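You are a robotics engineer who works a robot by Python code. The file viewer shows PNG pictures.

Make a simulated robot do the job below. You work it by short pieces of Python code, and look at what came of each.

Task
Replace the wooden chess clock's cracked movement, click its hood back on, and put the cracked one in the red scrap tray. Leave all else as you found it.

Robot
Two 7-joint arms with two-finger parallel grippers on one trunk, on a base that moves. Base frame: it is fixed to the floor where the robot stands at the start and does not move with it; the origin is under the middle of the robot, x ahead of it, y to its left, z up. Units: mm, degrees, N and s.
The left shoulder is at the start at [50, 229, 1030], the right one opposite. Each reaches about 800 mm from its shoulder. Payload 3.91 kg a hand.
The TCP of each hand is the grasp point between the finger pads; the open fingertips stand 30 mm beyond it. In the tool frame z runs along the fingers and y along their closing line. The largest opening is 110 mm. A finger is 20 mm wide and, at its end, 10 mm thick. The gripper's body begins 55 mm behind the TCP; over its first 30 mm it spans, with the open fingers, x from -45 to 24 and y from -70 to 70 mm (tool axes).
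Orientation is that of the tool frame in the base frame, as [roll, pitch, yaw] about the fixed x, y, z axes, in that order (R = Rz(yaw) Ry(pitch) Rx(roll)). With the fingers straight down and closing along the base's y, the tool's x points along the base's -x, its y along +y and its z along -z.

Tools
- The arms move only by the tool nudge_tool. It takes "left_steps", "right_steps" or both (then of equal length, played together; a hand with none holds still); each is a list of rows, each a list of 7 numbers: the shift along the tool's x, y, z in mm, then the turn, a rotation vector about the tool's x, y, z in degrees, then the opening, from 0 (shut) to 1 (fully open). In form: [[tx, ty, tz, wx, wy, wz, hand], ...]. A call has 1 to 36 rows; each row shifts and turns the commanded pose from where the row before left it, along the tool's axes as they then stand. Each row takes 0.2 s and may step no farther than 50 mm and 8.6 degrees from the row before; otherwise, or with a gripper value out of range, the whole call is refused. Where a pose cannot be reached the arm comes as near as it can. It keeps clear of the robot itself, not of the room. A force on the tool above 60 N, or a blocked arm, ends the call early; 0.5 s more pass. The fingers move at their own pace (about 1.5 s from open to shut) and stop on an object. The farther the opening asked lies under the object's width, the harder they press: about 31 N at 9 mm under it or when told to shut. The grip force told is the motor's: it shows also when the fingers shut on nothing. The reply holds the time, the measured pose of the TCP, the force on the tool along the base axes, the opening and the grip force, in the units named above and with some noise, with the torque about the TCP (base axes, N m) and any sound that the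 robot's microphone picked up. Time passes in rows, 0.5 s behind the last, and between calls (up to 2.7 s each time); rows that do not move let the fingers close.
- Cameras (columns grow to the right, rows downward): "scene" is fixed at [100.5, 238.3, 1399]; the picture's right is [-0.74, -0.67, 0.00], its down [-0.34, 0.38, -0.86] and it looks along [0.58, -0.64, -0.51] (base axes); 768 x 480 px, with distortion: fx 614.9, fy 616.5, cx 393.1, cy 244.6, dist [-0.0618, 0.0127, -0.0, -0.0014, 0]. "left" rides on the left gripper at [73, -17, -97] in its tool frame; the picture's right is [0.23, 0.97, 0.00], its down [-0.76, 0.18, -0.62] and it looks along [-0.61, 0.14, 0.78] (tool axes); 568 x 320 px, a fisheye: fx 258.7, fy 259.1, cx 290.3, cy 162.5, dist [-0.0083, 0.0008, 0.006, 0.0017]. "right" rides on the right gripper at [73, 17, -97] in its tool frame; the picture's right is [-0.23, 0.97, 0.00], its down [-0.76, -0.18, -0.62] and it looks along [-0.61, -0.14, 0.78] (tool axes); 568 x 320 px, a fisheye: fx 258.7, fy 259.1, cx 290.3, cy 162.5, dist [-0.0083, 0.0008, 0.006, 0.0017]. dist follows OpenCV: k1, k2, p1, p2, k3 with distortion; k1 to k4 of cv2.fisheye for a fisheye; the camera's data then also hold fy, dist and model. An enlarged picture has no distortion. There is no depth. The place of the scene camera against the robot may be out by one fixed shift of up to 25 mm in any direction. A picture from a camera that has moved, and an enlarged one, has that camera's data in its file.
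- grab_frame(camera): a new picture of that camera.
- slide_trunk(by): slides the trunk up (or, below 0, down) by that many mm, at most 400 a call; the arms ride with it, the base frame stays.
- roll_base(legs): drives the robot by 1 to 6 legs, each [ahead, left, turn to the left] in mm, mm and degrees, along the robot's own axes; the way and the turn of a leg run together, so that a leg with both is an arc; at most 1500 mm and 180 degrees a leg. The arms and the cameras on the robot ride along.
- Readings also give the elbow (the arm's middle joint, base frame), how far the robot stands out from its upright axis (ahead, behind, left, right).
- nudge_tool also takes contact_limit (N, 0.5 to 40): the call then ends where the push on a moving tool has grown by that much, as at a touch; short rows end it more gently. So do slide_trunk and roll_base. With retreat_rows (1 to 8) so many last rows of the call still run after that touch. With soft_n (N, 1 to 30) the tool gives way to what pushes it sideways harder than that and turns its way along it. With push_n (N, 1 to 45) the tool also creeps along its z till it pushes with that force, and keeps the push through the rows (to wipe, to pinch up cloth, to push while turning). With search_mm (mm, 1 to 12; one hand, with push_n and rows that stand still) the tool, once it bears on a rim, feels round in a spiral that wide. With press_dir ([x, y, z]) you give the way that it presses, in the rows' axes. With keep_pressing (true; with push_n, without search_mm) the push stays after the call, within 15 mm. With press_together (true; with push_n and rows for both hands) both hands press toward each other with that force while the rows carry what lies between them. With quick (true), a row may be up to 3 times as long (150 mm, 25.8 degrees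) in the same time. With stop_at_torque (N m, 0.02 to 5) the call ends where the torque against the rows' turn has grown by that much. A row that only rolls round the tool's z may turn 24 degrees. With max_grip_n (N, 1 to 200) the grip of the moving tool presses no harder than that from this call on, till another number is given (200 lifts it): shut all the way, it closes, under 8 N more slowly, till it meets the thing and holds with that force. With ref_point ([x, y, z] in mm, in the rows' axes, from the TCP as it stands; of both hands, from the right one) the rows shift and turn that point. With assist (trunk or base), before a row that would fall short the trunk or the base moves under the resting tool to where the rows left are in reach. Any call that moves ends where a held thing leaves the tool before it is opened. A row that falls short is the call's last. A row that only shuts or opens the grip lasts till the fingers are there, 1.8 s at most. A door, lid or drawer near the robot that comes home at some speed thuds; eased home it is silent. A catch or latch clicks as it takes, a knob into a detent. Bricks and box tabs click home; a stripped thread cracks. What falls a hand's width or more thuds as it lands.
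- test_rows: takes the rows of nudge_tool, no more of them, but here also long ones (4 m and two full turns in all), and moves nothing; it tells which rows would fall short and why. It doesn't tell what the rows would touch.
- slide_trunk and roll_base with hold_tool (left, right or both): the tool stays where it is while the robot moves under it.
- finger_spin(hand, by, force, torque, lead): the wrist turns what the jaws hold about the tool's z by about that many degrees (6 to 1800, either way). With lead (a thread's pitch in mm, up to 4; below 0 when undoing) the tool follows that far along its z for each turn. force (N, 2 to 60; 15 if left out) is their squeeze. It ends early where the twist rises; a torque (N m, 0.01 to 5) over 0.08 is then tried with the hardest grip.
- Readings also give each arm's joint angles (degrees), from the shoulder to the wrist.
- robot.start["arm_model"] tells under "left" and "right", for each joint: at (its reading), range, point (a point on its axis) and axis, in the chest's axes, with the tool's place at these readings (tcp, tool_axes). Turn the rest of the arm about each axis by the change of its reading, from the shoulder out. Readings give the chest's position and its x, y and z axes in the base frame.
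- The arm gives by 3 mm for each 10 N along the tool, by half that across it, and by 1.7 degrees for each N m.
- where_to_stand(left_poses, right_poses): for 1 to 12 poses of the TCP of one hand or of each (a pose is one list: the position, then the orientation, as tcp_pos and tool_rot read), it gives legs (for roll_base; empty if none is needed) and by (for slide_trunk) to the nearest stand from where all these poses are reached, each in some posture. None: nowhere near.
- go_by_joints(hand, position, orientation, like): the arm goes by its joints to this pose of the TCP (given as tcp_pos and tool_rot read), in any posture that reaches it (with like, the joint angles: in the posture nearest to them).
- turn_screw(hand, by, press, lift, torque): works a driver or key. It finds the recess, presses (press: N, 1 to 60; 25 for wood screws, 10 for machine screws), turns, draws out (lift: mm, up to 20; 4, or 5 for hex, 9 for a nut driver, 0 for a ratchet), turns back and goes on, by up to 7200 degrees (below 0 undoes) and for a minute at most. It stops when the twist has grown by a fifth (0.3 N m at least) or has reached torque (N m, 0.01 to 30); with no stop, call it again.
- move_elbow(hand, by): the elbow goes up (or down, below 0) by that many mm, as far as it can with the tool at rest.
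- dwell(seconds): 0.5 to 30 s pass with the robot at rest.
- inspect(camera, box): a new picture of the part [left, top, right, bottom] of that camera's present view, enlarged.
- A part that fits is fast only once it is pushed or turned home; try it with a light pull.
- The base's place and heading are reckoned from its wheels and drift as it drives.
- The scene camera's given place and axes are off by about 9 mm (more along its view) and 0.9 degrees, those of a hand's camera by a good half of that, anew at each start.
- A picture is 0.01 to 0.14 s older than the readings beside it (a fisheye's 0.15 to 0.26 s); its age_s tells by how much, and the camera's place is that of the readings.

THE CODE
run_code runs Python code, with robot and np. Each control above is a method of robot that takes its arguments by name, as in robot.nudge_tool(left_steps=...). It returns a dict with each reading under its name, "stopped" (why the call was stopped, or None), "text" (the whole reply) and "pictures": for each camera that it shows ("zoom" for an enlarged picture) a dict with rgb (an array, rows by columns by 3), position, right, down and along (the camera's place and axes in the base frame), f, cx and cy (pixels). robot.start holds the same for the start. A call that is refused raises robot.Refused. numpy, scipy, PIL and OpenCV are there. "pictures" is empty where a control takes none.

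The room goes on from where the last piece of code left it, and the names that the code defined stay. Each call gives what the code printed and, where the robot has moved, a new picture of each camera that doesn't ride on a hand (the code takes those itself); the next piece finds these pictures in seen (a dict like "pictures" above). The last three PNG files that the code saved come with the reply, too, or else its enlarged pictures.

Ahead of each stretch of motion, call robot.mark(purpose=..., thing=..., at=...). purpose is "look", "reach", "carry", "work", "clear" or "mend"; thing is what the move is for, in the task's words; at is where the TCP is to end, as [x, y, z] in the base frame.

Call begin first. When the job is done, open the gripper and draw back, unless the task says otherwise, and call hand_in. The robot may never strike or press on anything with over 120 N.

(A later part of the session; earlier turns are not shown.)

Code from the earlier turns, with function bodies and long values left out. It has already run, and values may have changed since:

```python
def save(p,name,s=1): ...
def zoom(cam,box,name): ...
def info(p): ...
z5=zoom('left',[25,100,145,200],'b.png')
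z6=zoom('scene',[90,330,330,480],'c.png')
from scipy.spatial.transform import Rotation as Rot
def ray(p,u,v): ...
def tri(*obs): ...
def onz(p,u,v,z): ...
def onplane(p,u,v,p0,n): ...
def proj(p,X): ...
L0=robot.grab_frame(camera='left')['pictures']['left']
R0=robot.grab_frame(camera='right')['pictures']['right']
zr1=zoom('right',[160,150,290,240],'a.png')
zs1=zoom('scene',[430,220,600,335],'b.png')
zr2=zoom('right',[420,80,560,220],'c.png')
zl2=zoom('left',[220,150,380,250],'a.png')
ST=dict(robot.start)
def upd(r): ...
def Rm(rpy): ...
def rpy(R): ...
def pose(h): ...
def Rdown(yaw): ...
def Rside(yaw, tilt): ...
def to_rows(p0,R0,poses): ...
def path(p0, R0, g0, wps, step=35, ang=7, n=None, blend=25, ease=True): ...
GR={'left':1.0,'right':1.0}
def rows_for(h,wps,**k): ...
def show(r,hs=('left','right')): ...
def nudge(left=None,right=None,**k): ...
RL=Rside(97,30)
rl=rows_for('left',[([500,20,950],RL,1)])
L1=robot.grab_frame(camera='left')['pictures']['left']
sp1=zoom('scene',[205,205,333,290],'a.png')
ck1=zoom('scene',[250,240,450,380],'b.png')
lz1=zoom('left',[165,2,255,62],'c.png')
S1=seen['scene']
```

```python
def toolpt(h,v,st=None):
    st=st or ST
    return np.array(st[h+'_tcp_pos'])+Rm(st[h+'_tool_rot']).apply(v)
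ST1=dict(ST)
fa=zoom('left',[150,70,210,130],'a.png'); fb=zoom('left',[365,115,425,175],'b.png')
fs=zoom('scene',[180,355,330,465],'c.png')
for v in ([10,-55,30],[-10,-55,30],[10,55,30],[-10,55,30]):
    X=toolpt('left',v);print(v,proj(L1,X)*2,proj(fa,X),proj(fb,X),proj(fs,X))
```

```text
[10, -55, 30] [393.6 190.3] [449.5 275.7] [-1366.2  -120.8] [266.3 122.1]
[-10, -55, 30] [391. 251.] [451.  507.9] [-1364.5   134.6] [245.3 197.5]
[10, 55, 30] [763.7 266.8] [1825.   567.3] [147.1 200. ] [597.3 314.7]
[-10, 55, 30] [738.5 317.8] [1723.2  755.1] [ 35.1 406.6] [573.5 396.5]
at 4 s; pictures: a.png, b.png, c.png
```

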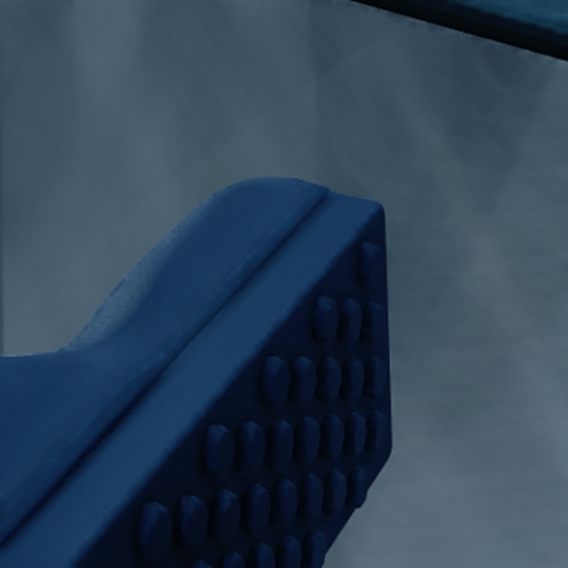

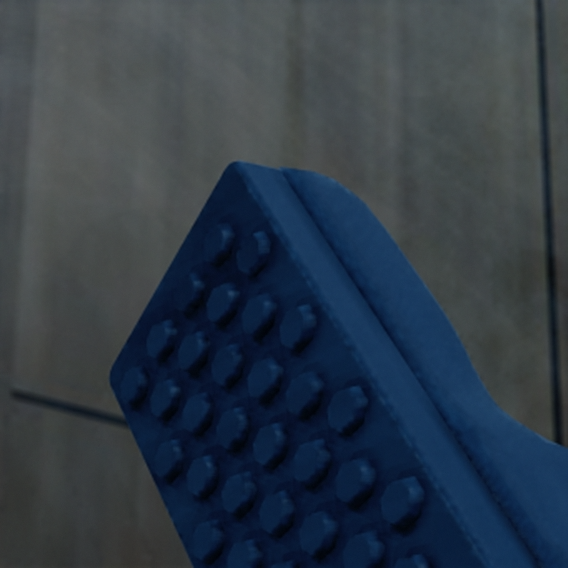

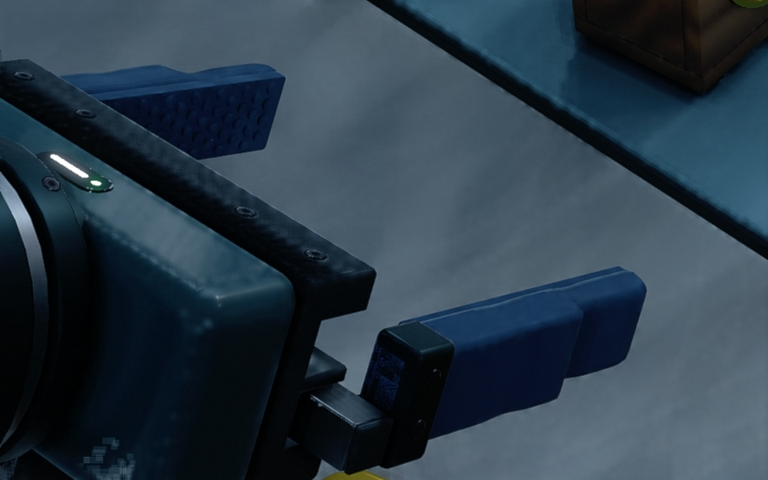

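```python
from scipy.optimize import least_squares
ST0=dict(robot.start)
OBS=[]   # (pic, cam, epoch, pointfn, u, v, sigma_px)
PAR={}   # name: (init, prior sigma or None)
def par(n,v,s=None): PAR[n]=(np.atleast_1d(np.array(v,float)),None if s is None else np.atleast_1d(np.array(s,float)))
for c,sp,sr in (('scene',[10,10,14],0.7),('left',[3.5,3.5,5],0.5),('right',[3.5,3.5,5],0.5)):
    par(c+'_t',[0,0,0],sp);par(c+'_r',[0,0,0],[sr]*3)
par('fing',[10,55.5,29],[0.7,1,2.5])
par('clock',[660,-280,7],[50,50,10]);par('cdim',[170,58,783,865,892],[30,20,30,30,30])
par('spare',[920,-300,5],[80,80,30]);par('sdim',[70,40,780,875],[30,20,30,30])
def corr(p,cam,V,ep=0):
    q=dict(p);B=np.stack([p['right'],p['down'],p['along']],1)
    B2=B@Rot.from_rotvec(V[cam+'_r'],degrees=True).as_matrix()
    pos=p['position']+B@V[cam+'_t']
    if cam=='scene' and ep>0 : pass
    if cam!='scene' and ep>0:
        pos=epo(pos,V,ep);B2=Rot.from_euler('z',V['ep%d'%ep][2],degrees=True).as_matrix()@B2
    q['position']=pos;q['right'],q['down'],q['along']=B2.T;return q
EPC={}
def epo(X,V,ep,inv=False):
    if ep==0:return np.array(X,float)
    e=V['ep%d'%ep];c=EPC[ep];Rz=Rot.from_euler('z',e[2],degrees=True)
    if inv: return Rz.inv().apply(np.array(X)-c-[e[0],e[1],0])+c
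    return Rz.apply(np.array(X)-c)+c+[e[0],e[1],0]
def loc(o,a,b,z):  # a: toward the back, b: toward the left
    t=np.radians(o[2]);return np.array([o[0]+a*np.cos(t)-b*np.sin(t),o[1]+a*np.sin(t)+b*np.cos(t),z])
def CK(a,b,lev): return lambda V: loc(V['clock'],a*V['cdim'][1]/2,b*V['cdim'][0]/2,V['cdim'][2+lev])
def SP(a,b,lev): return lambda V: loc(V['spare'],a*V['sdim'][1]/2,b*V['sdim'][0]/2,V['sdim'][2+lev])
def FG(h,st,sx,sy,ep=0):
    st=dict(st);dw=(st[h+'_grip_width']-110)/2
    return lambda V: epo(toolpt(h,[sx*V['fing'][0],sy*(V['fing'][1]+dw),V['fing'][2]],st),V,ep)
def FP(n,init): 
    if n not in PAR: par(n,init,[100,100,100])
    return lambda V: V[n]
def ob(p,cam,fn,u,v,s=2,ep=0): OBS.append((p,cam,ep,fn,u,v,s))
def solve(verbose=True):
    names=list(PAR);x0=np.concatenate([PAR[n][0] for n in names]);idx=np.cumsum([0]+[len(PAR[n][0]) for n in names])
    un=lambda x:{n:x[idx[i]:idx[i+1]] for i,n in enumerate(names)}
    def res(x):
        V=un(x);o=[];cache={}
        for p,cam,ep,fn,u,v,s in OBS:
            if id(p) not in cache: cache[id(p)]=corr(p,cam,V,ep)
            o+=list((proj(cache[id(p)],fn(V))-[u,v])/s)
        for n in names:
            if PAR[n][1] is not None:o+=list((V[n]-PAR[n][0])/PAR[n][1])
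        if 'extra' in globals(): o+=list(extra(V))
        return np.array(o)
    s=least_squares(res,x0,loss='soft_l1',f_scale=2.0);V=un(s.x);sd=un(np.sqrt(np.diag(np.linalg.inv(s.jac.T@s.jac))))
    if verbose:
        for n in names:print(n,V[n].round(2).tolist(),'+-',sd[n].round(1).tolist())
        rr=s.fun[:2*len(OBS)].reshape(-1,2);print('rms',np.sqrt((rr**2).mean()).round(2),'big',[(i,OBS[i][4:6],(rr[i]*OBS[i][6]).round(1).tolist()) for i in range(len(OBS)) if np.hypot(*rr[i])>2.2])
    return V
for (a,b,l),(u,v) in {(1,1,2):(191,209),(-1,1,2):(300,256),(-1,-1,2):(541,69),(1,-1,2):(442,32),(1,1,1):(195,259),(-1,1,1):(301,305),(-1,-1,1):(541,115),(1,1,0):(209,417),(-1,1,0):(310,467),(-1,-1,0):(539,263)}.items(): ob(ck1,'scene',CK(a,b,l),u,v,1.5)
for (a,b,l),(u,v) in {(1,1,1):(83,19),(-1,1,1):(371,92),(1,1,0):(181,364),(-1,1,0):(397,413)}.items(): ob(lz1,'left',CK(a,b,l),u,v,3)
for (a,b,l),(u,v) in {(-1,-1,2):(53,284),(-1,-1,1):(121,254),(-1,-1,0):(272,184)}.items(): ob(z5,'left',CK(a,b,l),u,v,3)
for (a,b,l),(u,v) in {(1,1,1):(230,157),(-1,1,1):(305,203),(-1,-1,1):(503,125),(1,-1,1):(423,81),(1,1,0):(260,405),(-1,1,0):(335,457),(-1,-1,0):(521,373)}.items(): ob(sp1,'scene',SP(a,b,l),u,v,2)
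ob(fa,'left',FG('left',ST1,1,-1),384,204,8);ob(fa,'left',FG('left',ST1,-1,-1),392,452,8)
ob(fb,'left',FG('left',ST1,1,1),235,161,8);ob(fb,'left',FG('left',ST1,-1,1),109,378,8)
ob(fs,'scene',FG('left',ST1,1,-1),285,74,4);ob(fs,'scene',FG('left',ST1,-1,-1),265,148,4);ob(fs,'scene',FG('left',ST1,1,1),619,267,4)
ob(z6,'scene',FG('left',ST0,1,1),441,283,5) if False else None
ob(zr1,'right',FG('right',ST0,1,-1),122,2,6);ob(zr1,'right',FG('right',ST0,-1,-1),184,106,6)
f=FP('yel',[545,0,795]);ob(z6,'scene',f,500,452,2);ob(zr2,'right',f,261,319,2);ob(L0,'left',f,279.3,95,0.7);ob(L1,'left',f,217.3,183.7,0.7)
f=FP('lab1',[482,-573,794]);ob(zr1,'right',f,240,256,2);ob(zs1,'scene',f,506,305,2)
f=FP('lab2',[482,-573,772]);ob(zr1,'right',f,253,218,2);ob(zs1,'scene',f,500,349,2)
f=FP('rk',[684,174,797]);ob(zr2,'right',f,399,401,2);ob(zl2,'left',f,489,253,3)
f=FP('knobR',[660,-320,910]);ob(ck1,'scene',f,432,51,2);ob(z5,'left',f,157,367,3)
def extra(V): return [(V['cdim'][2]-V['sdim'][2]-3)/2]
V=solve()
```

```text
scene_t [-7.75, 13.95, -17.21] +- [3.4, 3.5, 8.5]
scene_r [0.66, 0.46, -0.51] +- [0.2, 0.2, 0.2]
left_t [-2.16, 0.26, 11.39] +- [0.7, 1.2, 2.1]
left_r [-0.47, 0.39, 0.23] +- [0.2, 0.2, 0.2]
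right_t [7.65, 0.12, 4.72] +- [2.4, 1.6, 3.1]
right_r [-0.49, 0.1, -0.04] +- [0.3, 0.4, 0.2]
fing [9.74, 56.19, 30.82] +- [0.3, 0.8, 1.4]
clock [656.56, -275.58, 8.17] +- [3.1, 5.0, 0.3]
cdim [177.24, 57.66, 777.66, 864.23, 889.57] +- [2.7, 1.0, 3.7, 2.5, 2.4]
spare [903.89, -312.02, -3.28] +- [7.1, 6.3, 0.6]
sdim [74.07, 42.5, 774.71, 868.2] +- [1.3, 1.0, 4.1, 3.1]
yel [547.81, 4.02, 795.34] +- [1.2, 1.0, 2.8]
lab1 [465.5, -548.19, 816.33] +- [6.2, 4.8, 6.6]
lab2 [464.97, -548.01, 795.19] +- [6.0, 4.7, 6.7]
rk [686.07, 174.07, 801.66] +- [6.4, 5.2, 6.3]
knobR [658.12, -312.96, 915.4] +- [7.6, 9.7, 5.9]
rms 0.46 big []
at 4 s; pictures: none, as the robot has not moved
```

```python
bz=zoom('left',[340,160,540,300],'a.png'); info(bz)
Rz0=corr(R0,'right',V)
print('legs',onz(Rz0,339,39,0),onz(Rz0,361,35,0),onz(Rz0,152,100,0))
print('table edge',onz(Rz0,444,114,776),onz(corr(L1,'left',V),337,97,776),onz(corr(L1,'left',V),323,230,776),onz(corr(S1,'scene',V),409,452,776),onz(corr(S1,'scene',V),598,272,776))
print('wall',onz(corr(S1,'scene',V),155,290,776),onz(corr(S1,'scene',V),240,246,776))
for z in (0,100,200):print('wheel',z,onz(corr(L1,'left',V),360,195,z))
RS=Rdown(87);RC=Rdown(98);RL=Rside(98,30)
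print(robot.where_to_stand(left_poses=[[645,-200,820]+rpy(RL)],right_poses=[[657,-276,900]+rpy(RC),[663,-318,1030]+rpy(RC),[555,-585,900]+rpy(RC),[540,-300,830]+rpy(RC),[904,-312,880]+rpy(RS),[904,-312,1000]+rpy(RS)])['text'])
```

```text
{'position': array([ 510.7,   69.5, 1061.8]), 'right': array([-1. , -0.2,  0.2]), 'down': array([-0.3,  0.9, -0.3]), 'along': array([-0.1, -0.4, -0.9]), 'f': 376.1, 'cx': -73.3, 'cy': 110.4, 'age_s': 0.197} (568, 568, 3)
legs [ 483. -208.    0.] [ 479.8 -110.9    0. ] [  530.6 -1144.5     0. ]
table edge [ 430.9 -164.   776. ] [ 437.  -165.2  776. ] [424.   16.7 776. ] [ 436.7 -166.2  776. ] [ 452.4 -738.3  776. ]
wall [1010.8 -135.8  776. ] [1029.2 -334.3  776. ]
wheel 0 [  30.6 -321.6    0. ]
wheel 100 [  76.4 -284.8  100. ]
wheel 200 [ 122.1 -247.9  200. ]
legs: None
by: None
at 4 s; pictures: scene, a.png
```

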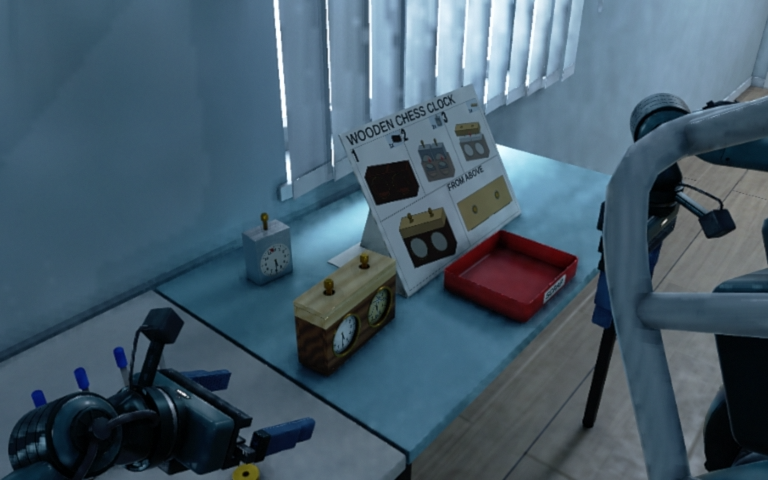

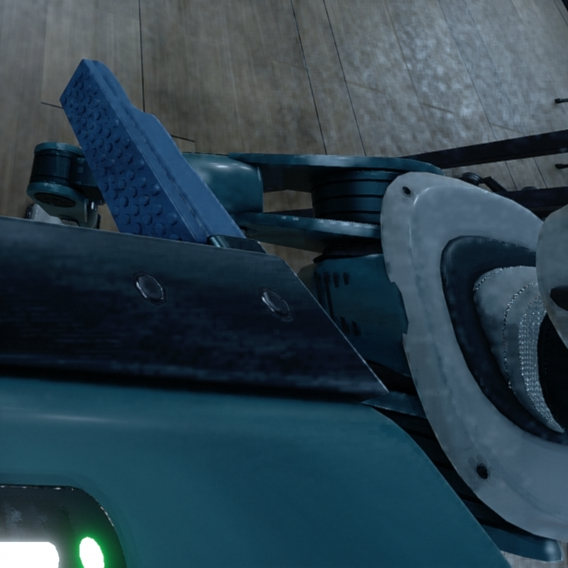

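```python
def wts(l=None,r=None):
    a={}
    if l:a['left_poses']=[list(map(float,p))+rpy(R) for p,R in l]
    if r:a['right_poses']=[list(map(float,p))+rpy(R) for p,R in r]
    return robot.where_to_stand(**a)['text'].replace('\n',' ')
print('R spare',wts(r=[([904,-312,880],RS)]))
print('R spare+up',wts(r=[([904,-312,880],RS),([904,-312,960],RS)]))
print('R spare flip',wts(r=[([904,-312,880],Rdown(-93))]))
print('R spare yaw0',wts(r=[([904,-312,880],Rdown(-3))]))
for t in (15,30,45):
    print('R spare tilt fwd',t,wts(r=[([904,-312,880],Rot.from_euler('y',-t,degrees=True)*RS)]))
    print('R spare side tilt',t,wts(r=[([904,-312,880],Rside(87,90-t))]),'|',wts(r=[([904,-312,880],Rside(87,90+t))]))
print('L spare',wts(l=[([904,-312,880],RS)]))
for t in (30,45,60):print('L spare side',t,wts(l=[([904,-312,860],Rside(87,t))]))
print('clock',wts(l=[([645,-200,820],RL)],r=[([657,-276,900],RC),([663,-318,1030],RC),([555,-585,900],RC),([540,-300,830],RC)]))
print(robot.start['text'])
```

```text
R spare legs: [[225.0, -450.0, 0.0], [0.0, 0.0, 60.0]] by: 0.0
R spare+up legs: [[225.0, -450.0, 0.0], [0.0, 0.0, 90.0]] by: 0.0
R spare flip legs: [[225.0, -450.0, 0.0], [0.0, 0.0, 60.0]] by: 0.0
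R spare yaw0 legs: [[225.0, -450.0, 0.0], [0.0, 0.0, 60.0]] by: 0.0
R spare tilt fwd 15 legs: [[150.0, -150.0, 0.0], [0.0, 0.0, 60.0]] by: 0.0
R spare side tilt 15 legs: [[150.0, -150.0, 0.0], [0.0, 0.0, 60.0]] by: 0.0 | legs: [[225.0, -450.0, 0.0], [0.0, 0.0, 60.0]] by: 0.0
R spare tilt fwd 30 legs: [[150.0, -75.0, 0.0], [0.0, 0.0, 30.0]] by: 0.0
R spare side tilt 30 legs: [[150.0, -150.0, 0.0], [0.0, 0.0, 60.0]] by: 0.0 | legs: [[225.0, -450.0, 0.0], [0.0, 0.0, 60.0]] by: 0.0
R spare tilt fwd 45 legs: [[150.0, 0.0, 0.0], [0.0, 0.0, 30.0]] by: 0.0
R spare side tilt 45 legs: [[150.0, -75.0, 0.0], [0.0, 0.0, 60.0]] by: 0.0 | legs: [[225.0, -450.0, 0.0], [0.0, 0.0, 60.0]] by: 0.0
L spare legs: [[225.0, -450.0, 0.0], [0.0, 0.0, -60.0]] by: 0.0
L spare side 30 legs: [[150.0, -150.0, 0.0], [0.0, 0.0, -60.0]] by: 0.0
L spare side 45 legs: [[225.0, -450.0, 0.0], [0.0, 0.0, -60.0]] by: 0.0
L spare side 60 legs: [[225.0, -450.0, 0.0], [0.0, 0.0, -60.0]] by: 0.0
clock legs: [[150.0, -75.0, 0.0]] by: 0.0
time_s: 0.0
left_tcp_pos: [481.6, 3.2, 1008.3]
left_tool_rot: [180.0, 0.0, 180.0]
left_contact_force: [0.2, -0.4, 1.2]
left_ft_torque: [-0.04, 0.0, 0.0]
left_grip_width: 110.1
left_finger_force: 0.1
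left_joint angles: [106.9, 9.5, -83.1, 72.9, -76.6, 103.8, -113.9]
left_elbow: [344.5, 261.8, 1120.7]
right_tcp_pos: [289.1, -382.8, 997.2]
right_tool_rot: [180.0, 0.0, -180.0]
right_contact_force: [-0.3, -0.1, -0.3]
right_ft_torque: [-0.01, 0.0, 0.0]
right_grip_width: 109.9
right_finger_force: 0.0
right_joint angles: [22.8, 115.9, -4.2, 123.3, 121.0, -92.9, 28.0]
right_elbow: [17.3, -509.2, 1161.1]
trunk travel left (down, up): [-250.0, 253.0]
robot x, y, heading: [3.2, -2.4, -0.0]
stands out: [526.0, 295.0, 324.0, 581.0]
chest position: [0.6, 0.1, 1030.2]
chest axes: [[1.0, 0.0, 0.0], [0.0, 1.0, 0.0], [0.0, 0.0, 1.0]]
at 4 s; pictures: scene
```

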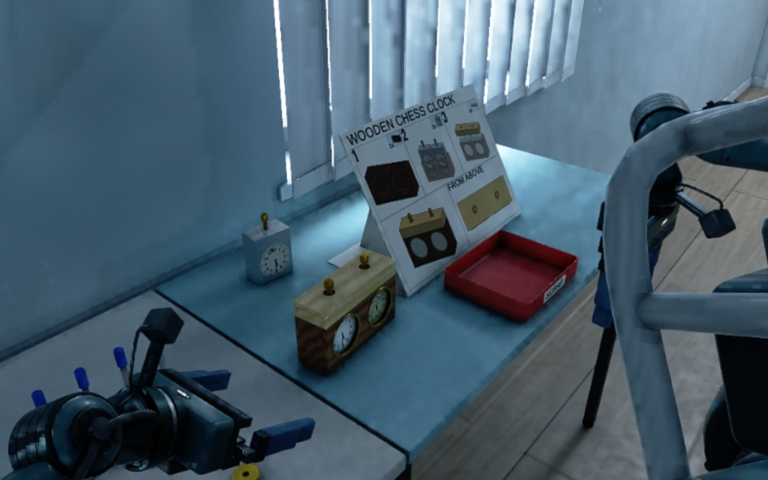

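```python
Sc=corr(S1,'scene',V);ckc=corr(ck1,'scene',V)
A=onz(ckc,582,194,778);B=onz(Sc,521,213,778);e=(B-A)/np.linalg.norm(B-A)
TL=onplane(Sc,338,134,A,e);TR=onplane(Sc,472,84,B,e)
print('sheet',A,B,TL,TR)
print('plate',onz(ckc,308,75,779),onz(ckc,420,8,779),'support back',onz(ckc,419,24,779))
tz=corr(zs1,'scene',V)
print('tray',[onz(tz,u,v,776) for u,v in ((84,285),(425,426),(637,235))],[onz(tz,u,v,812) for u,v in ((90,203),(433,349),(645,157),(322,43))])
bc=corr(bz,'left',V)
o,d1=ray(bc,407,192);o,d2=ray(bc,483,470)
s=least_squares(lambda t:((o+t[0]*d1)-(o+t[1]*d2)*[1,-1,1]),[500,500]);print('belly bolts',o+s.x[0]*d1,o+s.x[1]*d2,s.fun)
for x in (60,100,140):print(x,onplane(bc,385,230,[x,0,0],[1,0,0]),onplane(bc,445,250,[x,0,0],[1,0,0]),onplane(bc,318,260,[x,0,0],[1,0,0]))
AM=robot.start['arm_model']
def fk(h,q):
    m=AM[h];R=np.eye(3);t=np.zeros(3);pts=[]
    for i in range(7):
        p=np.array(m['point'][i]);pts.append(R@p+t)
        Ri=Rot.from_rotvec(np.array(m['axis'][i])/np.linalg.norm(m['axis'][i])*np.radians(q[i]-m['at'][i])).as_matrix()
        t=R@(p-Ri@p)+t;R=R@Ri
    return R@np.array(m['tcp'])+t,R@np.array(m['tool_axes']).T,pts
def ik(h,p,R,base,q0,w=0.02):
    # base: x,y,heading,chest z
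    Rb=Rot.from_euler('z',base[2],degrees=True);o=np.array([base[0],base[1],base[3]])
    pl=Rb.inv().apply(np.array(p,float)-o);Rl=(Rb.inv()*R).as_matrix();rg=np.array(AM[h]['range'])
    def f(q):
        a,b,_=fk(h,q);return np.r_[a-pl,200*Rot.from_matrix(Rl.T@b).as_rotvec(),w*(q-q0)]
    s=least_squares(f,np.clip(q0,rg[:,0]+3.1,rg[:,1]-3.1),bounds=(rg[:,0]+3,rg[:,1]-3))
    pts=fk(h,s.x)[2];return s.x,round(float(np.linalg.norm(s.fun[:6])),1),Rb.apply(pts[3])+o
print(fk('left',ST['left_joint angles'])[0])
for base in ([240,-110,15,1030],[240,-80,15,1130],[200,-130,30,1100]):
    print(base)
    print(' L',ik('left',[645,-200,820],RL,base,np.array(ST['left_joint angles'])))
    q=np.array(ST['right_joint angles'])
    for nm,p,R in (('over',[657,-276,990],RC),('hood',[657,-276,900],RC),('down',[540,-330,815],RC),('mov',[663,-318,1000],RC),('tray',[555,-585,900],RC),('via',[650,-300,1000],RC),('spare',[904,-312,880],RS),('up',[904,-312,990],RS)):
        q,e_,el=ik('right',p,R,base,q);print(' ',nm,q,e_,el)
```

```text
sheet [ 663.7 -426.6  778. ] [ 691.4 -847.5  778. ] [ 817.9 -416.5 1041.8] [ 842.1 -837.6 1040.7]
plate [ 851.7 -409.4  779. ] [ 859.2 -506.4  779. ] support back [ 846.3 -492.5  779. ]
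tray [array([ 634.8, -492.7,  776. ]), array([ 472. , -505.9,  776. ]), array([ 476.7, -694.7,  776. ])] [array([ 640.2, -500.8,  812. ]), array([ 474.1, -507.3,  812. ]), array([ 482.3, -700.9,  812. ]), array([ 647.4, -692.3,  812. ])]
belly bolts [  22.7 -103.   796.9] [ 22.7 103.  796.9] [ 0.   0.  -0.1]
60 [ 60.  -58.8 796.1] [ 60.  -41.8 828.5] [ 60.  -32.4 741.4]
100 [100.  -47.8 818.7] [100.  -32.2 848.2] [100.  -23.7 768.8]
140 [140.  -36.7 841.3] [140.  -22.7 867.9] [140.  -15.  796.2]
[498.8  19.9 -77.8]
[240, -110, 15, 1030]
 L (array([ 71.4,  10.9, -90.2,  95.4, -87.3,  30.3, -24.7]), 0.0, array([501. , 237.6, 931.6]))
  over [-17.4 131.1  31.2 118.5 128.3 -78.7 -40.8] 0.0 [ 483.  -516.8 1226.8]
  hood [-26.8 130.3  26.  124.9 117.1 -65.3 -35.6] 0.0 [ 513.  -512.6 1207. ]
  down [-19.2 119.9   0.8 141.  101.1 -57.7 -31.9] 34.3 [ 484.6 -559.7 1169.3]
  mov [ -9.3 128.3  22.2 116.8 128.1 -81.4 -48.3] 0.0 [ 458.  -535.5 1222.7]
  tray [  32.5  140.9  -60.6  119.2  123.   -60.4 -101.9] 0.0 [ 290.5 -550.1 1228.8]
  via [ -3.7 144.   11.1 119.4 141.1 -69.3 -56.1] 0.0 [ 428.6 -481.9 1281.3]
  spare [-63.  144.   40.8  59.8 125.9 -74.3 -62.5] 7.1 [ 621.1 -422.6 1133.8]
  up [-63.  144.   62.3  49.2 113.3 -95.2 -62.8] 4.0 [ 619.9 -419.1 1140.3]
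[240, -80, 15, 1130]
 L (array([ 60.4,   4. , -94.3,  81.9, -85.4,  24.9, -38.8]), 0.0, array([488.7, 225.5, 975.2]))
  over [-23.6 124.5  21.1 125.8 113.  -67.2 -38.4] 0.0 [ 499.4 -507.8 1288.8]
  hood [-39.  126.4  18.7 126.1  99.9 -53.7 -31.8] 0.0 [ 540.4 -491.1 1264.8]
  down [-37.  112.8  -7.5 141.   63.8 -47.4 -15.8] 6.5 [ 505.4 -543.  1212. ]
  mov [-15.9 115.5  16.2 123.9 110.  -75.6 -44.5] 0.0 [ 473.8 -541.7 1257.9]
  tray [  21.8  130.6  -70.7  114.4  119.2  -42.  -104.5] 0.0 [ 350.4 -543.9 1306.5]
  via [-11.2 144.   -1.  126.9 131.8 -50.2 -56.6] 0.0 [ 460.9 -446.8 1371.9]
  spare [-63.  144.   22.3  68.5 135.7 -52.6 -67. ] 27.3 [ 621.  -397.3 1229.4]
  up [-62.3 144.   37.5  55.2 129.1 -76.9 -67.9] 0.0 [ 620.  -393.7 1235.7]
[200, -130, 30, 1100]
 L (array([ 60.6, -11. , -86.6,  62.3, -68.6,  43.5, -63.4]), 0.0, array([395.5, 156.6, 953.7]))
  over [ -1.3 110.4   7.7 126.4 110.2 -82.9 -31.2] 0.0 [ 521.9 -542.9 1210.2]
  hood [-15.  107.1   4.6 128.6  96.5 -71.3 -27.5] 0.0 [ 543.2 -537.9 1184.3]
  down [-14.5 119.3 -31.4 141.   78.4 -38.7 -18.6] 26.0 [ 540.7 -515.8 1233.8]
  mov [ 12.3 124.2 -13.6 124.7 118.9 -72.6 -45.6] 0.0 [ 472.5 -536.3 1270.5]
  tray [  43.2  143.4  -87.1  119.1  114.3  -50.7 -100.1] 0.0 [ 318.4 -557.9 1273.6]
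  via [  3.8 144.  -15.7 127.5 135.  -55.5 -55.1] 0.0 [ 453.5 -463.5 1348.4]
  spare [-58.6 140.4   6.2  60.6 150.6 -59.3 -73.3] 0.0 [ 642.3 -365.5 1208.2]
  up [-46.5 142.4   4.1  58.4 150.3 -72.2 -73.6] 0.0 [ 618.6 -370.  1255. ]
at 4 s; pictures: none, as the robot has not moved
```

```python
for nm,(u,v) in dict(hip=(350,200),hipfront=(312,200),knee=(230,195),kneefront=(190,180),wheel=(60,170),wheelfront=(30,170)).items():
    print(nm,[onplane(bc,u,v,[0,y,0],[0,1,0]) for y in (-170,-220,-270)])
def test(h,wps,off=(0,0,0),start=None):
    p,R=pose(h);rows=to_rows(p,R,[(np.array(q,float)-off,Q,1) for q,Q in wps])
    try: return robot.test_rows(**{h+'_steps':rows})['text']
    except robot.Refused as e: return 'refused '+str(e)
route=[([657,-276,990],RC),([657,-276,900],RC),([657,-276,960],RC),([545,-385,950],RC),([545,-385,812],RC),([560,-370,950],RC),([663,-318,960],RC),([663,-318,890],RC),([663,-318,1010],RC),([560,-450,1000],RC),([555,-590,890],RC),([555,-590,970],RC),([620,-310,1000],RC),([904,-312,970],RS),([904,-312,880],RS),([904,-312,1000],RS),([663,-318,1010],RC),([663,-318,890],RC),([663,-318,960],RC),([545,-385,950],RC),([545,-385,812],RC)]
for off in ((290,-40,0),(290,-40,80),(290,-40,130),(270,-60,100),(305,-40,130)):
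    print(off,'R:',test('right',route,np.array(off)),'| L:',test('left',[([625,-80,930],RL),([635,-130,850],RL),([645,-200,820],RL)],np.array(off)))
```

```text
hip [array([-180.3, -170. ,  630. ]), array([-327. , -220. ,  540.8]), array([-473.7, -270. ,  451.6])]
hipfront [array([-163.2, -170. ,  593.8]), array([-306.2, -220. ,  496.9]), array([-449.3, -270. ,  400. ])]
knee [array([ -95.8, -170. ,  520.7]), array([-224.6, -220. ,  408.3]), array([-353.4, -270. ,  295.9])]
kneefront [array([  -6.7, -170. ,  531.7]), array([-116.6, -220. ,  421.6]), array([-226.5, -270. ,  311.5])]
wheel [array([ 151.7, -170. ,  398.4]), array([  75.4, -220. ,  260.1]), array([  -0.9, -270. ,  121.7])]
wheelfront [array([ 189.1, -170. ,  347.1]), array([ 120.7, -220. ,  197.9]), array([  52.3, -270. ,   48.6])]
(290, -40, 0) R: right hand would fall short: row 14, 15, 16 (row 14: joint 1, 2 at its end (1 is at the shoulder); short by 35.0 mm and 1.0 degrees; another posture of the arm reaches the last pose; with assist the robot looks for a place from which the rows are in reach) | L: every row is in reach
(290, -40, 80) R: every row is in reach | L: every row is in reach
(290, -40, 130) R: every row is in reach | L: every row is in reach
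(270, -60, 100) R: every row is in reach | L: every row is in reach
(305, -40, 130) R: right hand would fall short: row 4, 20 (row 4: joint 4 at its end (1 is at the shoulder); short by 8.0 mm and 0.0 degrees; another posture of the arm reaches the last pose; with assist the robot looks for a place from which the rows are in reach) | L: every row is in reach
at 4 s; pictures: scene
```

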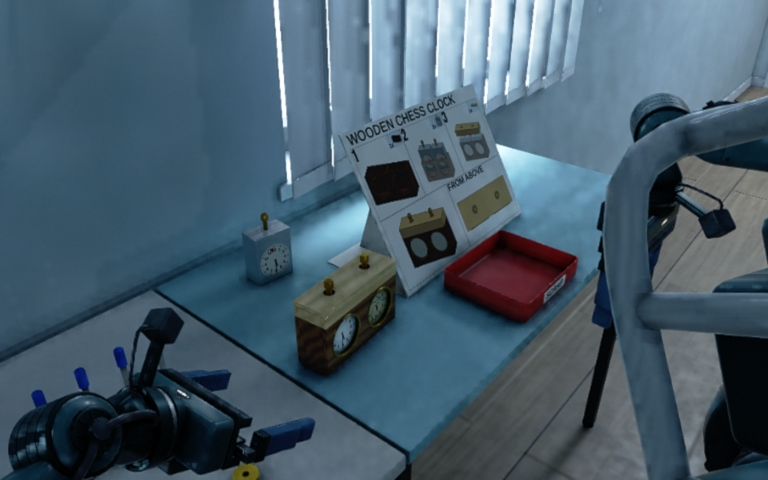

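```python
robot.mark(purpose='reach',thing="chess clock's case",at=[628,-38,950])
r=upd(robot.slide_trunk(by=100,hold_tool='left'));show(r)
r=upd(robot.roll_base(legs=[[128,-58,0]]));show(r);print(r['robot x, y, heading'],r['chest position'],r['stands out'])
ST2=dict(ST)
L2=robot.grab_frame(camera='left')['pictures']['left'];save(L2,'left.png',2)
R2=robot.grab_frame(camera='right')['pictures']['right'];save(R2,'right.png',2)
```

```text
t 6.1 stopped None
left [499.3, 19.8, 949.4] [179.3, -60.0, -82.3] F [0.9, 1.1, -0.3] T [-0.01, -0.02, -0.01] w 110.1 gf 0.1 j [69.8, 40.1, -77.5, 95.5, -65.4, 41.6, -47.5] el [287.0, 410.6, 1045.7]
right [288.3, -382.6, 1097.7] [180.0, 0.0, -180.0] F [-0.3, 0.1, -0.5] T [0.03, 0.04, 0.0] w 109.9 gf 0.0 j [22.7, 116.0, -4.0, 123.2, 121.3, -92.9, 27.9] el [15.5, -506.8, 1260.3]
t 7.7 stopped None
left [624.3, -37.5, 948.7] [179.6, -59.9, -82.6] F [0.8, -0.4, 0.0] T [0.04, 0.02, -0.05] w 110.1 gf 0.0 j [69.7, 40.0, -77.5, 95.5, -65.5, 41.4, -47.6] el [409.5, 355.7, 1045.6]
right [414.5, -440.4, 1097.7] [180.0, 0.0, -179.9] F [-0.6, -0.1, 0.1] T [0.03, 0.03, -0.01] w 109.9 gf 0.1 j [22.6, 116.1, -3.9, 123.2, 121.3, -92.9, 27.9] el [142.1, -565.3, 1259.9]
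[124.4, -57.3, 0.2] [125.8, -57.7, 1128.4] [570.0, 295.0, 481.0, 581.0]
at 8 s; pictures: scene, left.png, right.png
```

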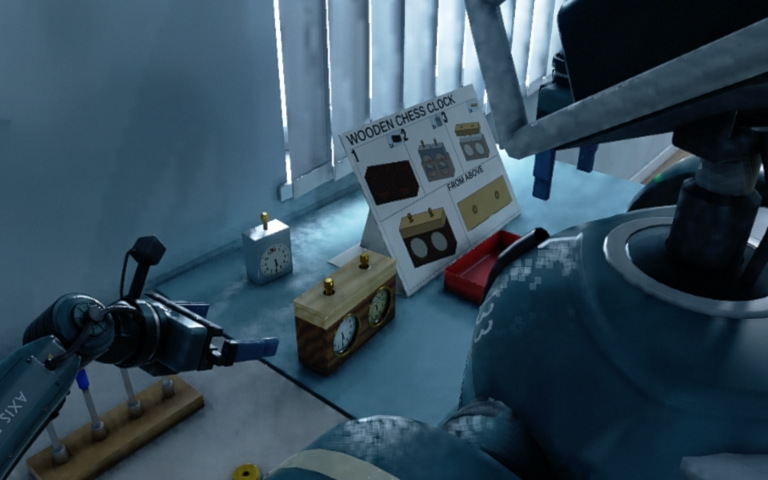

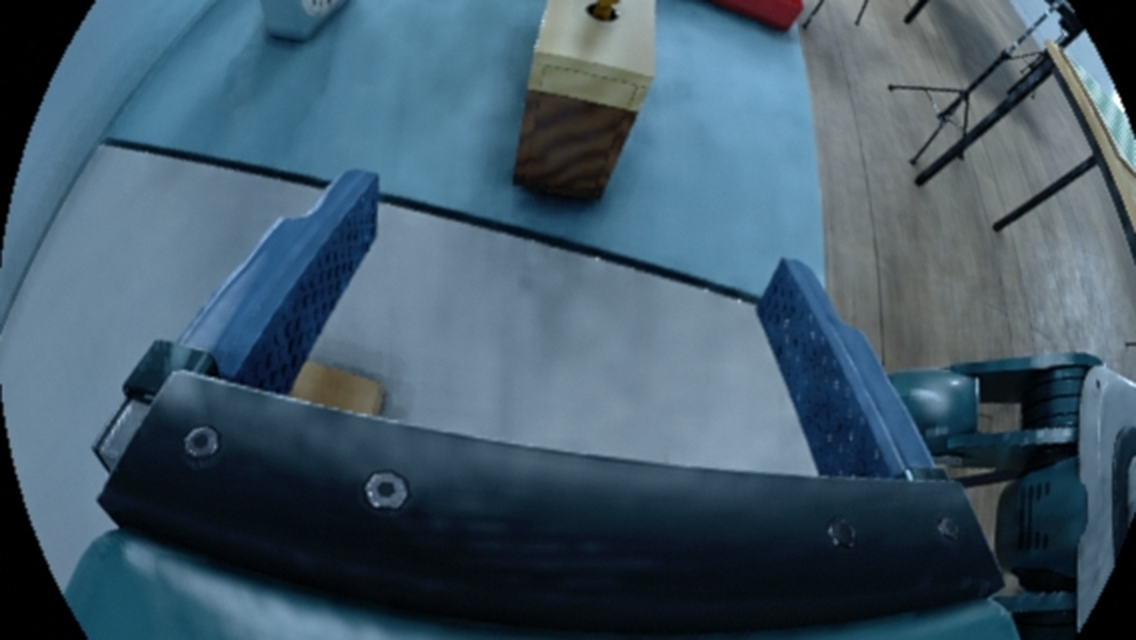

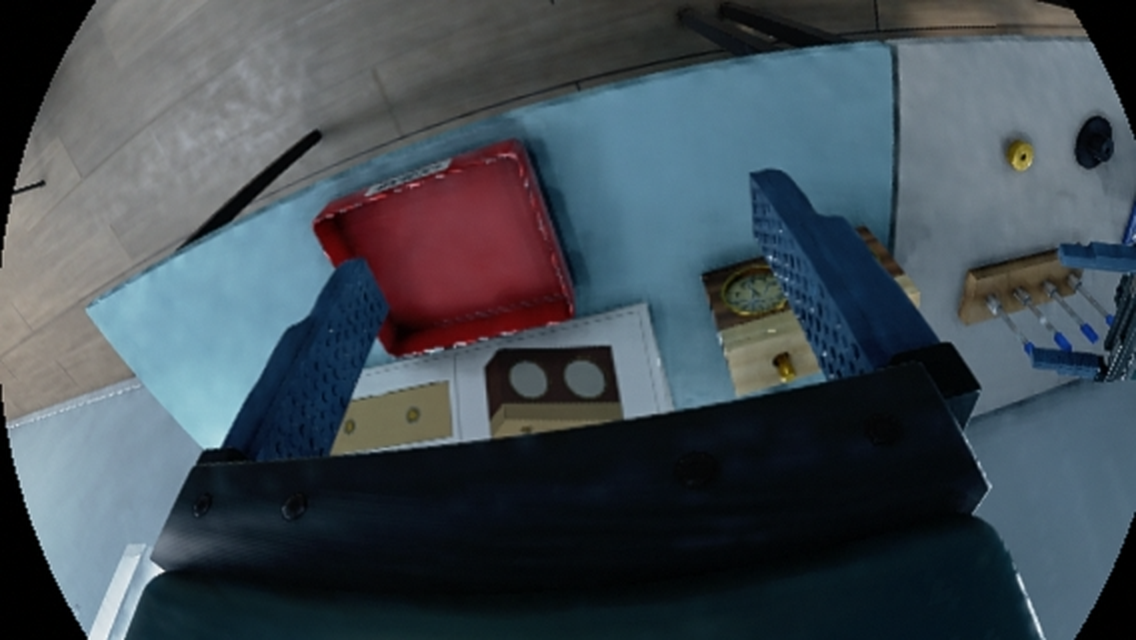

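```python
lz2=zoom('left',[240,2,345,107],'a.png')
rz2=zoom('right',[310,105,470,215],'b.png')
lz3=zoom('left',[122,2,182,32],'c.png')
info(lz2);info(rz2);info(lz3)
```

```text
{'position': array([ 636. ,   12.6, 1060.9]), 'right': array([-1. , -0.2,  0.2]), 'down': array([-0.3,  0.9, -0.3]), 'along': array([-0.1, -0.4, -0.9]), 'f': 1110.3, 'cx': 272.2, 'cy': 809.3, 'age_s': 0.209} (568, 568, 3)
{'position': array([ 341.2, -423.8, 1192.3]), 'right': array([ 0.2,  1. , -0. ]), 'down': array([ 0.8, -0.2,  0.6]), 'along': array([ 0.6, -0.1, -0.8]), 'f': 729.0, 'cx': -55.7, 'cy': 292.8, 'age_s': 0.245} (568, 568, 3)
{'position': array([ 636. ,   12.6, 1060.9]), 'right': array([-1. , -0.2,  0.2]), 'down': array([-0.3,  0.9, -0.3]), 'along': array([-0.1, -0.4, -0.9]), 'f': 1351.1, 'cx': 1234.0, 'cy': 1272.3, 'age_s': 0.209} (568, 568, 3)
at 8 s; pictures: a.png, b.png, c.png
```

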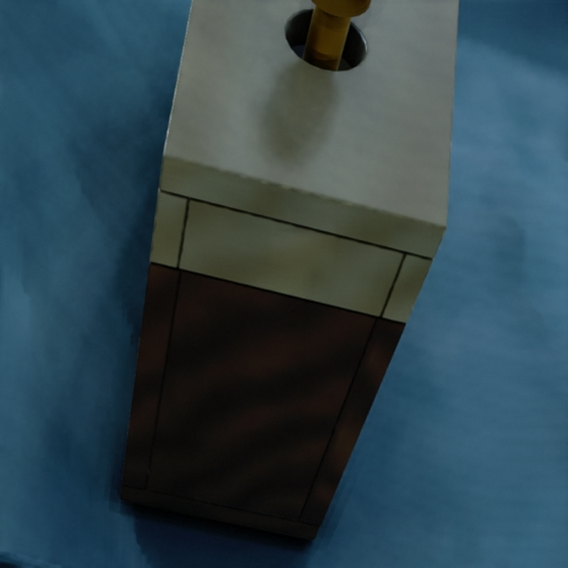

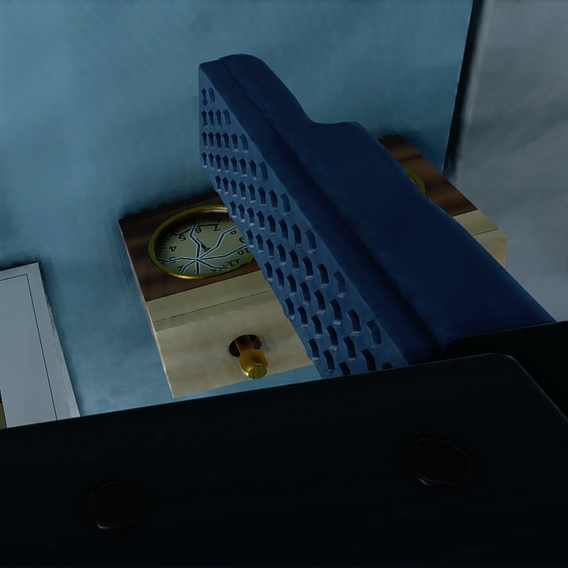

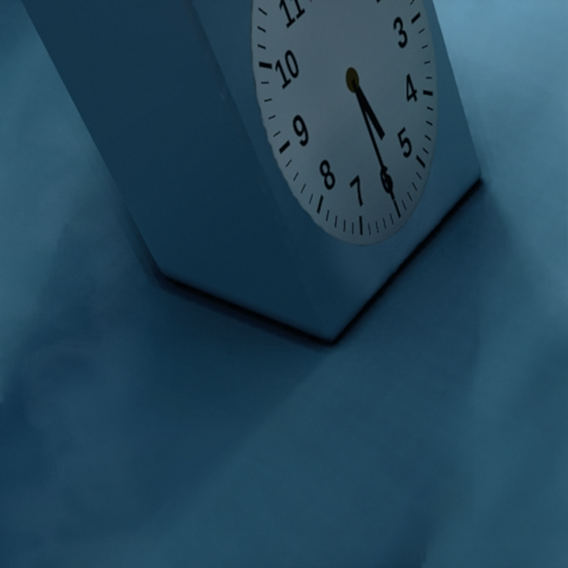

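```python
sf2=zoom('scene',[165,285,293,370],'a.png')
ra=zoom('right',[150,115,210,175],'b.png'); rb=zoom('right',[360,70,420,130],'c.png')
```

```text
at 8 s; pictures: a.png, b.png, c.png
```

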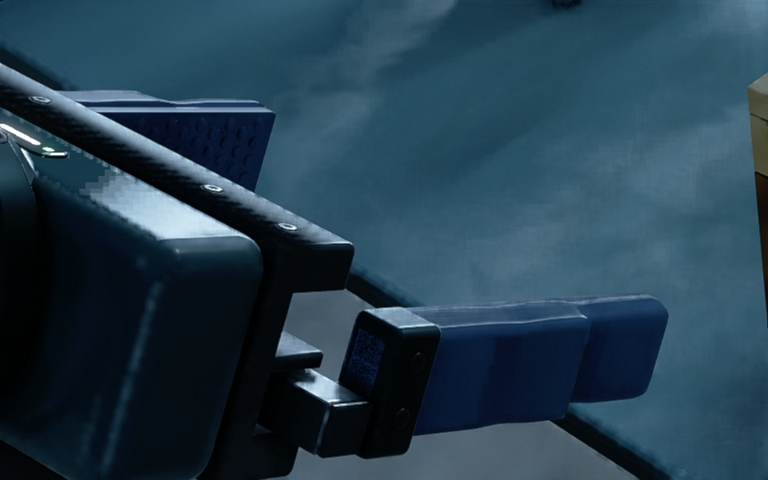

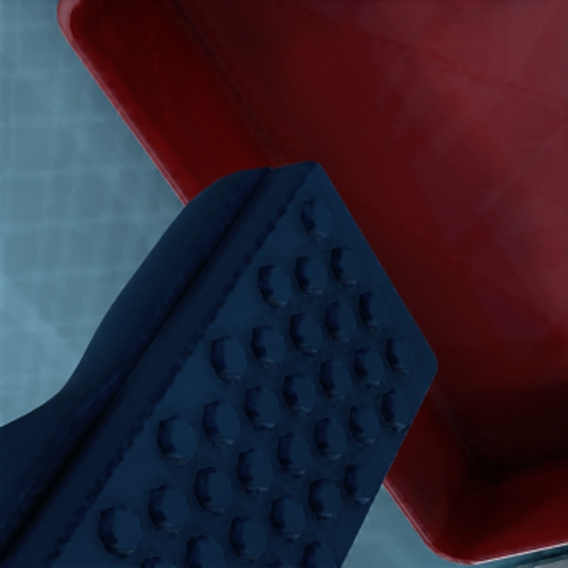

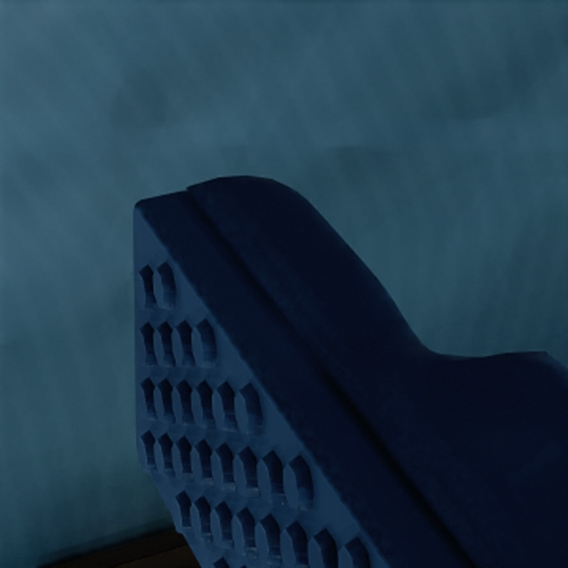

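```python
EPC[1]=np.array([125,-58,0.]);par('ep1',[0,0,0],[2.5,2.5,0.3])
for (a,b,l),(u,v) in {(1,1,2):(163,156),(-1,1,2):(446,227),(1,1,1):(150,262),(-1,1,1):(405,324),(1,1,0):(121,500),(-1,1,0):(315,540)}.items(): ob(lz2,'left',CK(a,b,l),u,v,2.5,1)
for (a,b,l),(u,v) in {(-1,-1,0):(118,220),(-1,-1,1):(146,302),(-1,-1,2):(157,333),(1,-1,2):(173,397),(-1,1,0):(398,134),(-1,1,1):(479,208),(-1,1,2):(507,237)}.items(): ob(rz2,'right',CK(a,b,l),u,v,2,1)
for (a,b,l),(u,v) in {(1,1,0):(162,273),(-1,1,0):(332,341),(-1,-1,0):(482,177)}.items(): ob(lz3,'left',SP(a,b,l),u,v,3,1)
f=FP('hub',[883,-312,815]);ob(sp1,'scene',f,421,311,1.5);ob(lz3,'left',f,352,77,3,1)
ob(rz2,'right',FP('knobR',0),257,371,2,1)
f=FP('holeR',[662,-318,890]);ob(ck1,'scene',f,433,90,1.5);ob(z5,'left',f,201,337,3);ob(rz2,'right',f,245,346,2,1)
f=FP('holeL',[651,-235,890]);ob(ck1,'scene',f,313,178,1.5);ob(lz2,'left',f,326,39,2.5,1)
f=FP('sheetA',[664,-427,778]);ob(ck1,'scene',f,582,193,3);ob(rz2,'right',f,38,263,3,1)
ob(R2,'right',FP('yel',0),511,78.5,0.7,1)
ob(sf2,'scene',FG('left',ST2,1,-1,1),275,112,5)
ob(ra,'right',FG('right',ST2,1,-1,1),317,161,8,1);ob(ra,'right',FG('right',ST2,-1,-1,1),438,366,8,1)
ob(rb,'right',FG('right',ST2,1,1,1),135,203,8,1);ob(rb,'right',FG('right',ST2,-1,1,1),137,458,8,1)
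V=solve()
```

```text
scene_t [-11.93, 17.23, -8.32] +- [2.6, 2.4, 3.6]
scene_r [0.74, 0.65, -0.47] +- [0.1, 0.2, 0.1]
left_t [-1.92, 0.39, 13.65] +- [0.5, 1.0, 1.5]
left_r [-0.38, 0.34, 0.3] +- [0.2, 0.1, 0.1]
right_t [7.24, 1.93, 5.61] +- [0.7, 1.1, 1.5]
right_r [-0.41, 0.28, 0.28] +- [0.2, 0.2, 0.1]
fing [9.56, 55.13, 30.33] +- [0.2, 0.5, 1.2]
clock [654.06, -272.06, 8.03] +- [0.8, 1.2, 0.2]
cdim [174.99, 56.98, 780.16, 865.23, 890.62] +- [0.7, 0.4, 1.1, 1.0, 0.9]
spare [895.81, -307.61, -3.42] +- [2.7, 2.6, 0.5]
sdim [72.71, 41.68, 778.59, 870.65] +- [0.7, 0.6, 2.1, 1.9]
yel [547.57, 3.64, 796.84] +- [0.9, 0.8, 1.7]
lab1 [469.56, -550.12, 812.07] +- [2.5, 2.5, 2.8]
lab2 [468.82, -549.62, 791.09] +- [2.5, 2.5, 2.9]
rk [682.58, 169.5, 806.56] +- [4.8, 4.2, 4.4]
knobR [660.31, -314.69, 911.57] +- [1.3, 1.4, 1.3]
ep1 [-0.15, -2.27, 0.29] +- [0.7, 1.5, 0.2]
hub [873.64, -305.76, 818.47] +- [3.2, 3.0, 2.5]
holeR [660.25, -314.61, 891.31] +- [1.3, 1.4, 1.3]
holeL [648.25, -229.44, 891.27] +- [1.0, 1.5, 1.2]
sheetA [659.29, -419.75, 782.55] +- [2.7, 2.4, 3.0]
rms 0.56 big []
at 8 s; pictures: none, as the robot has not moved
```

```python
robot.mark(purpose='reach',thing="chess clock",at=[570,-440,1098])
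r=upd(robot.roll_base(legs=[[155,0,0]],hold_tool='left'));show(r);print(r['robot x, y, heading'],r['chest position'],r['stands out'])
ST3=dict(ST)
L3=robot.grab_frame(camera='left')['pictures']['left'];save(L3,'left.png',2)
R3=robot.grab_frame(camera='right')['pictures']['right'];save(R3,'right.png',2)
```

```text
t 11.1 stopped stopped in leg 1: the robot was blocked (the scanner: something stands in the base's way); the commanded pose is now the measured one
left [624.1, -37.4, 949.0] [179.6, -59.9, -82.6] F [1.0, 0.9, -0.3] T [0.01, -0.04, 0.0] w 110.1 gf 0.0 j [69.7, 45.3, -80.2, 107.1, -71.2, 36.4, -39.7] el [442.3, 377.0, 1050.2]
right [460.6, -439.1, 1096.7] [180.0, 0.0, -180.0] F [-0.1, 0.6, 1.0] T [0.0, 0.01, 0.01] w 109.9 gf 0.1 j [22.6, 116.1, -3.9, 123.2, 121.3, -92.9, 27.9] el [191.3, -565.7, 1260.7]
  > stops so far: 1
  > stopped in leg 1: the robot was blocked (the scanner: something stands in the base's way); the commanded pose is now the measured one
[172.0, -54.7, 0.3] [171.4, -57.9, 1127.7] [523.0, 295.0, 500.0, 581.0]
at 11 s; pictures: scene, left.png, right.png
```

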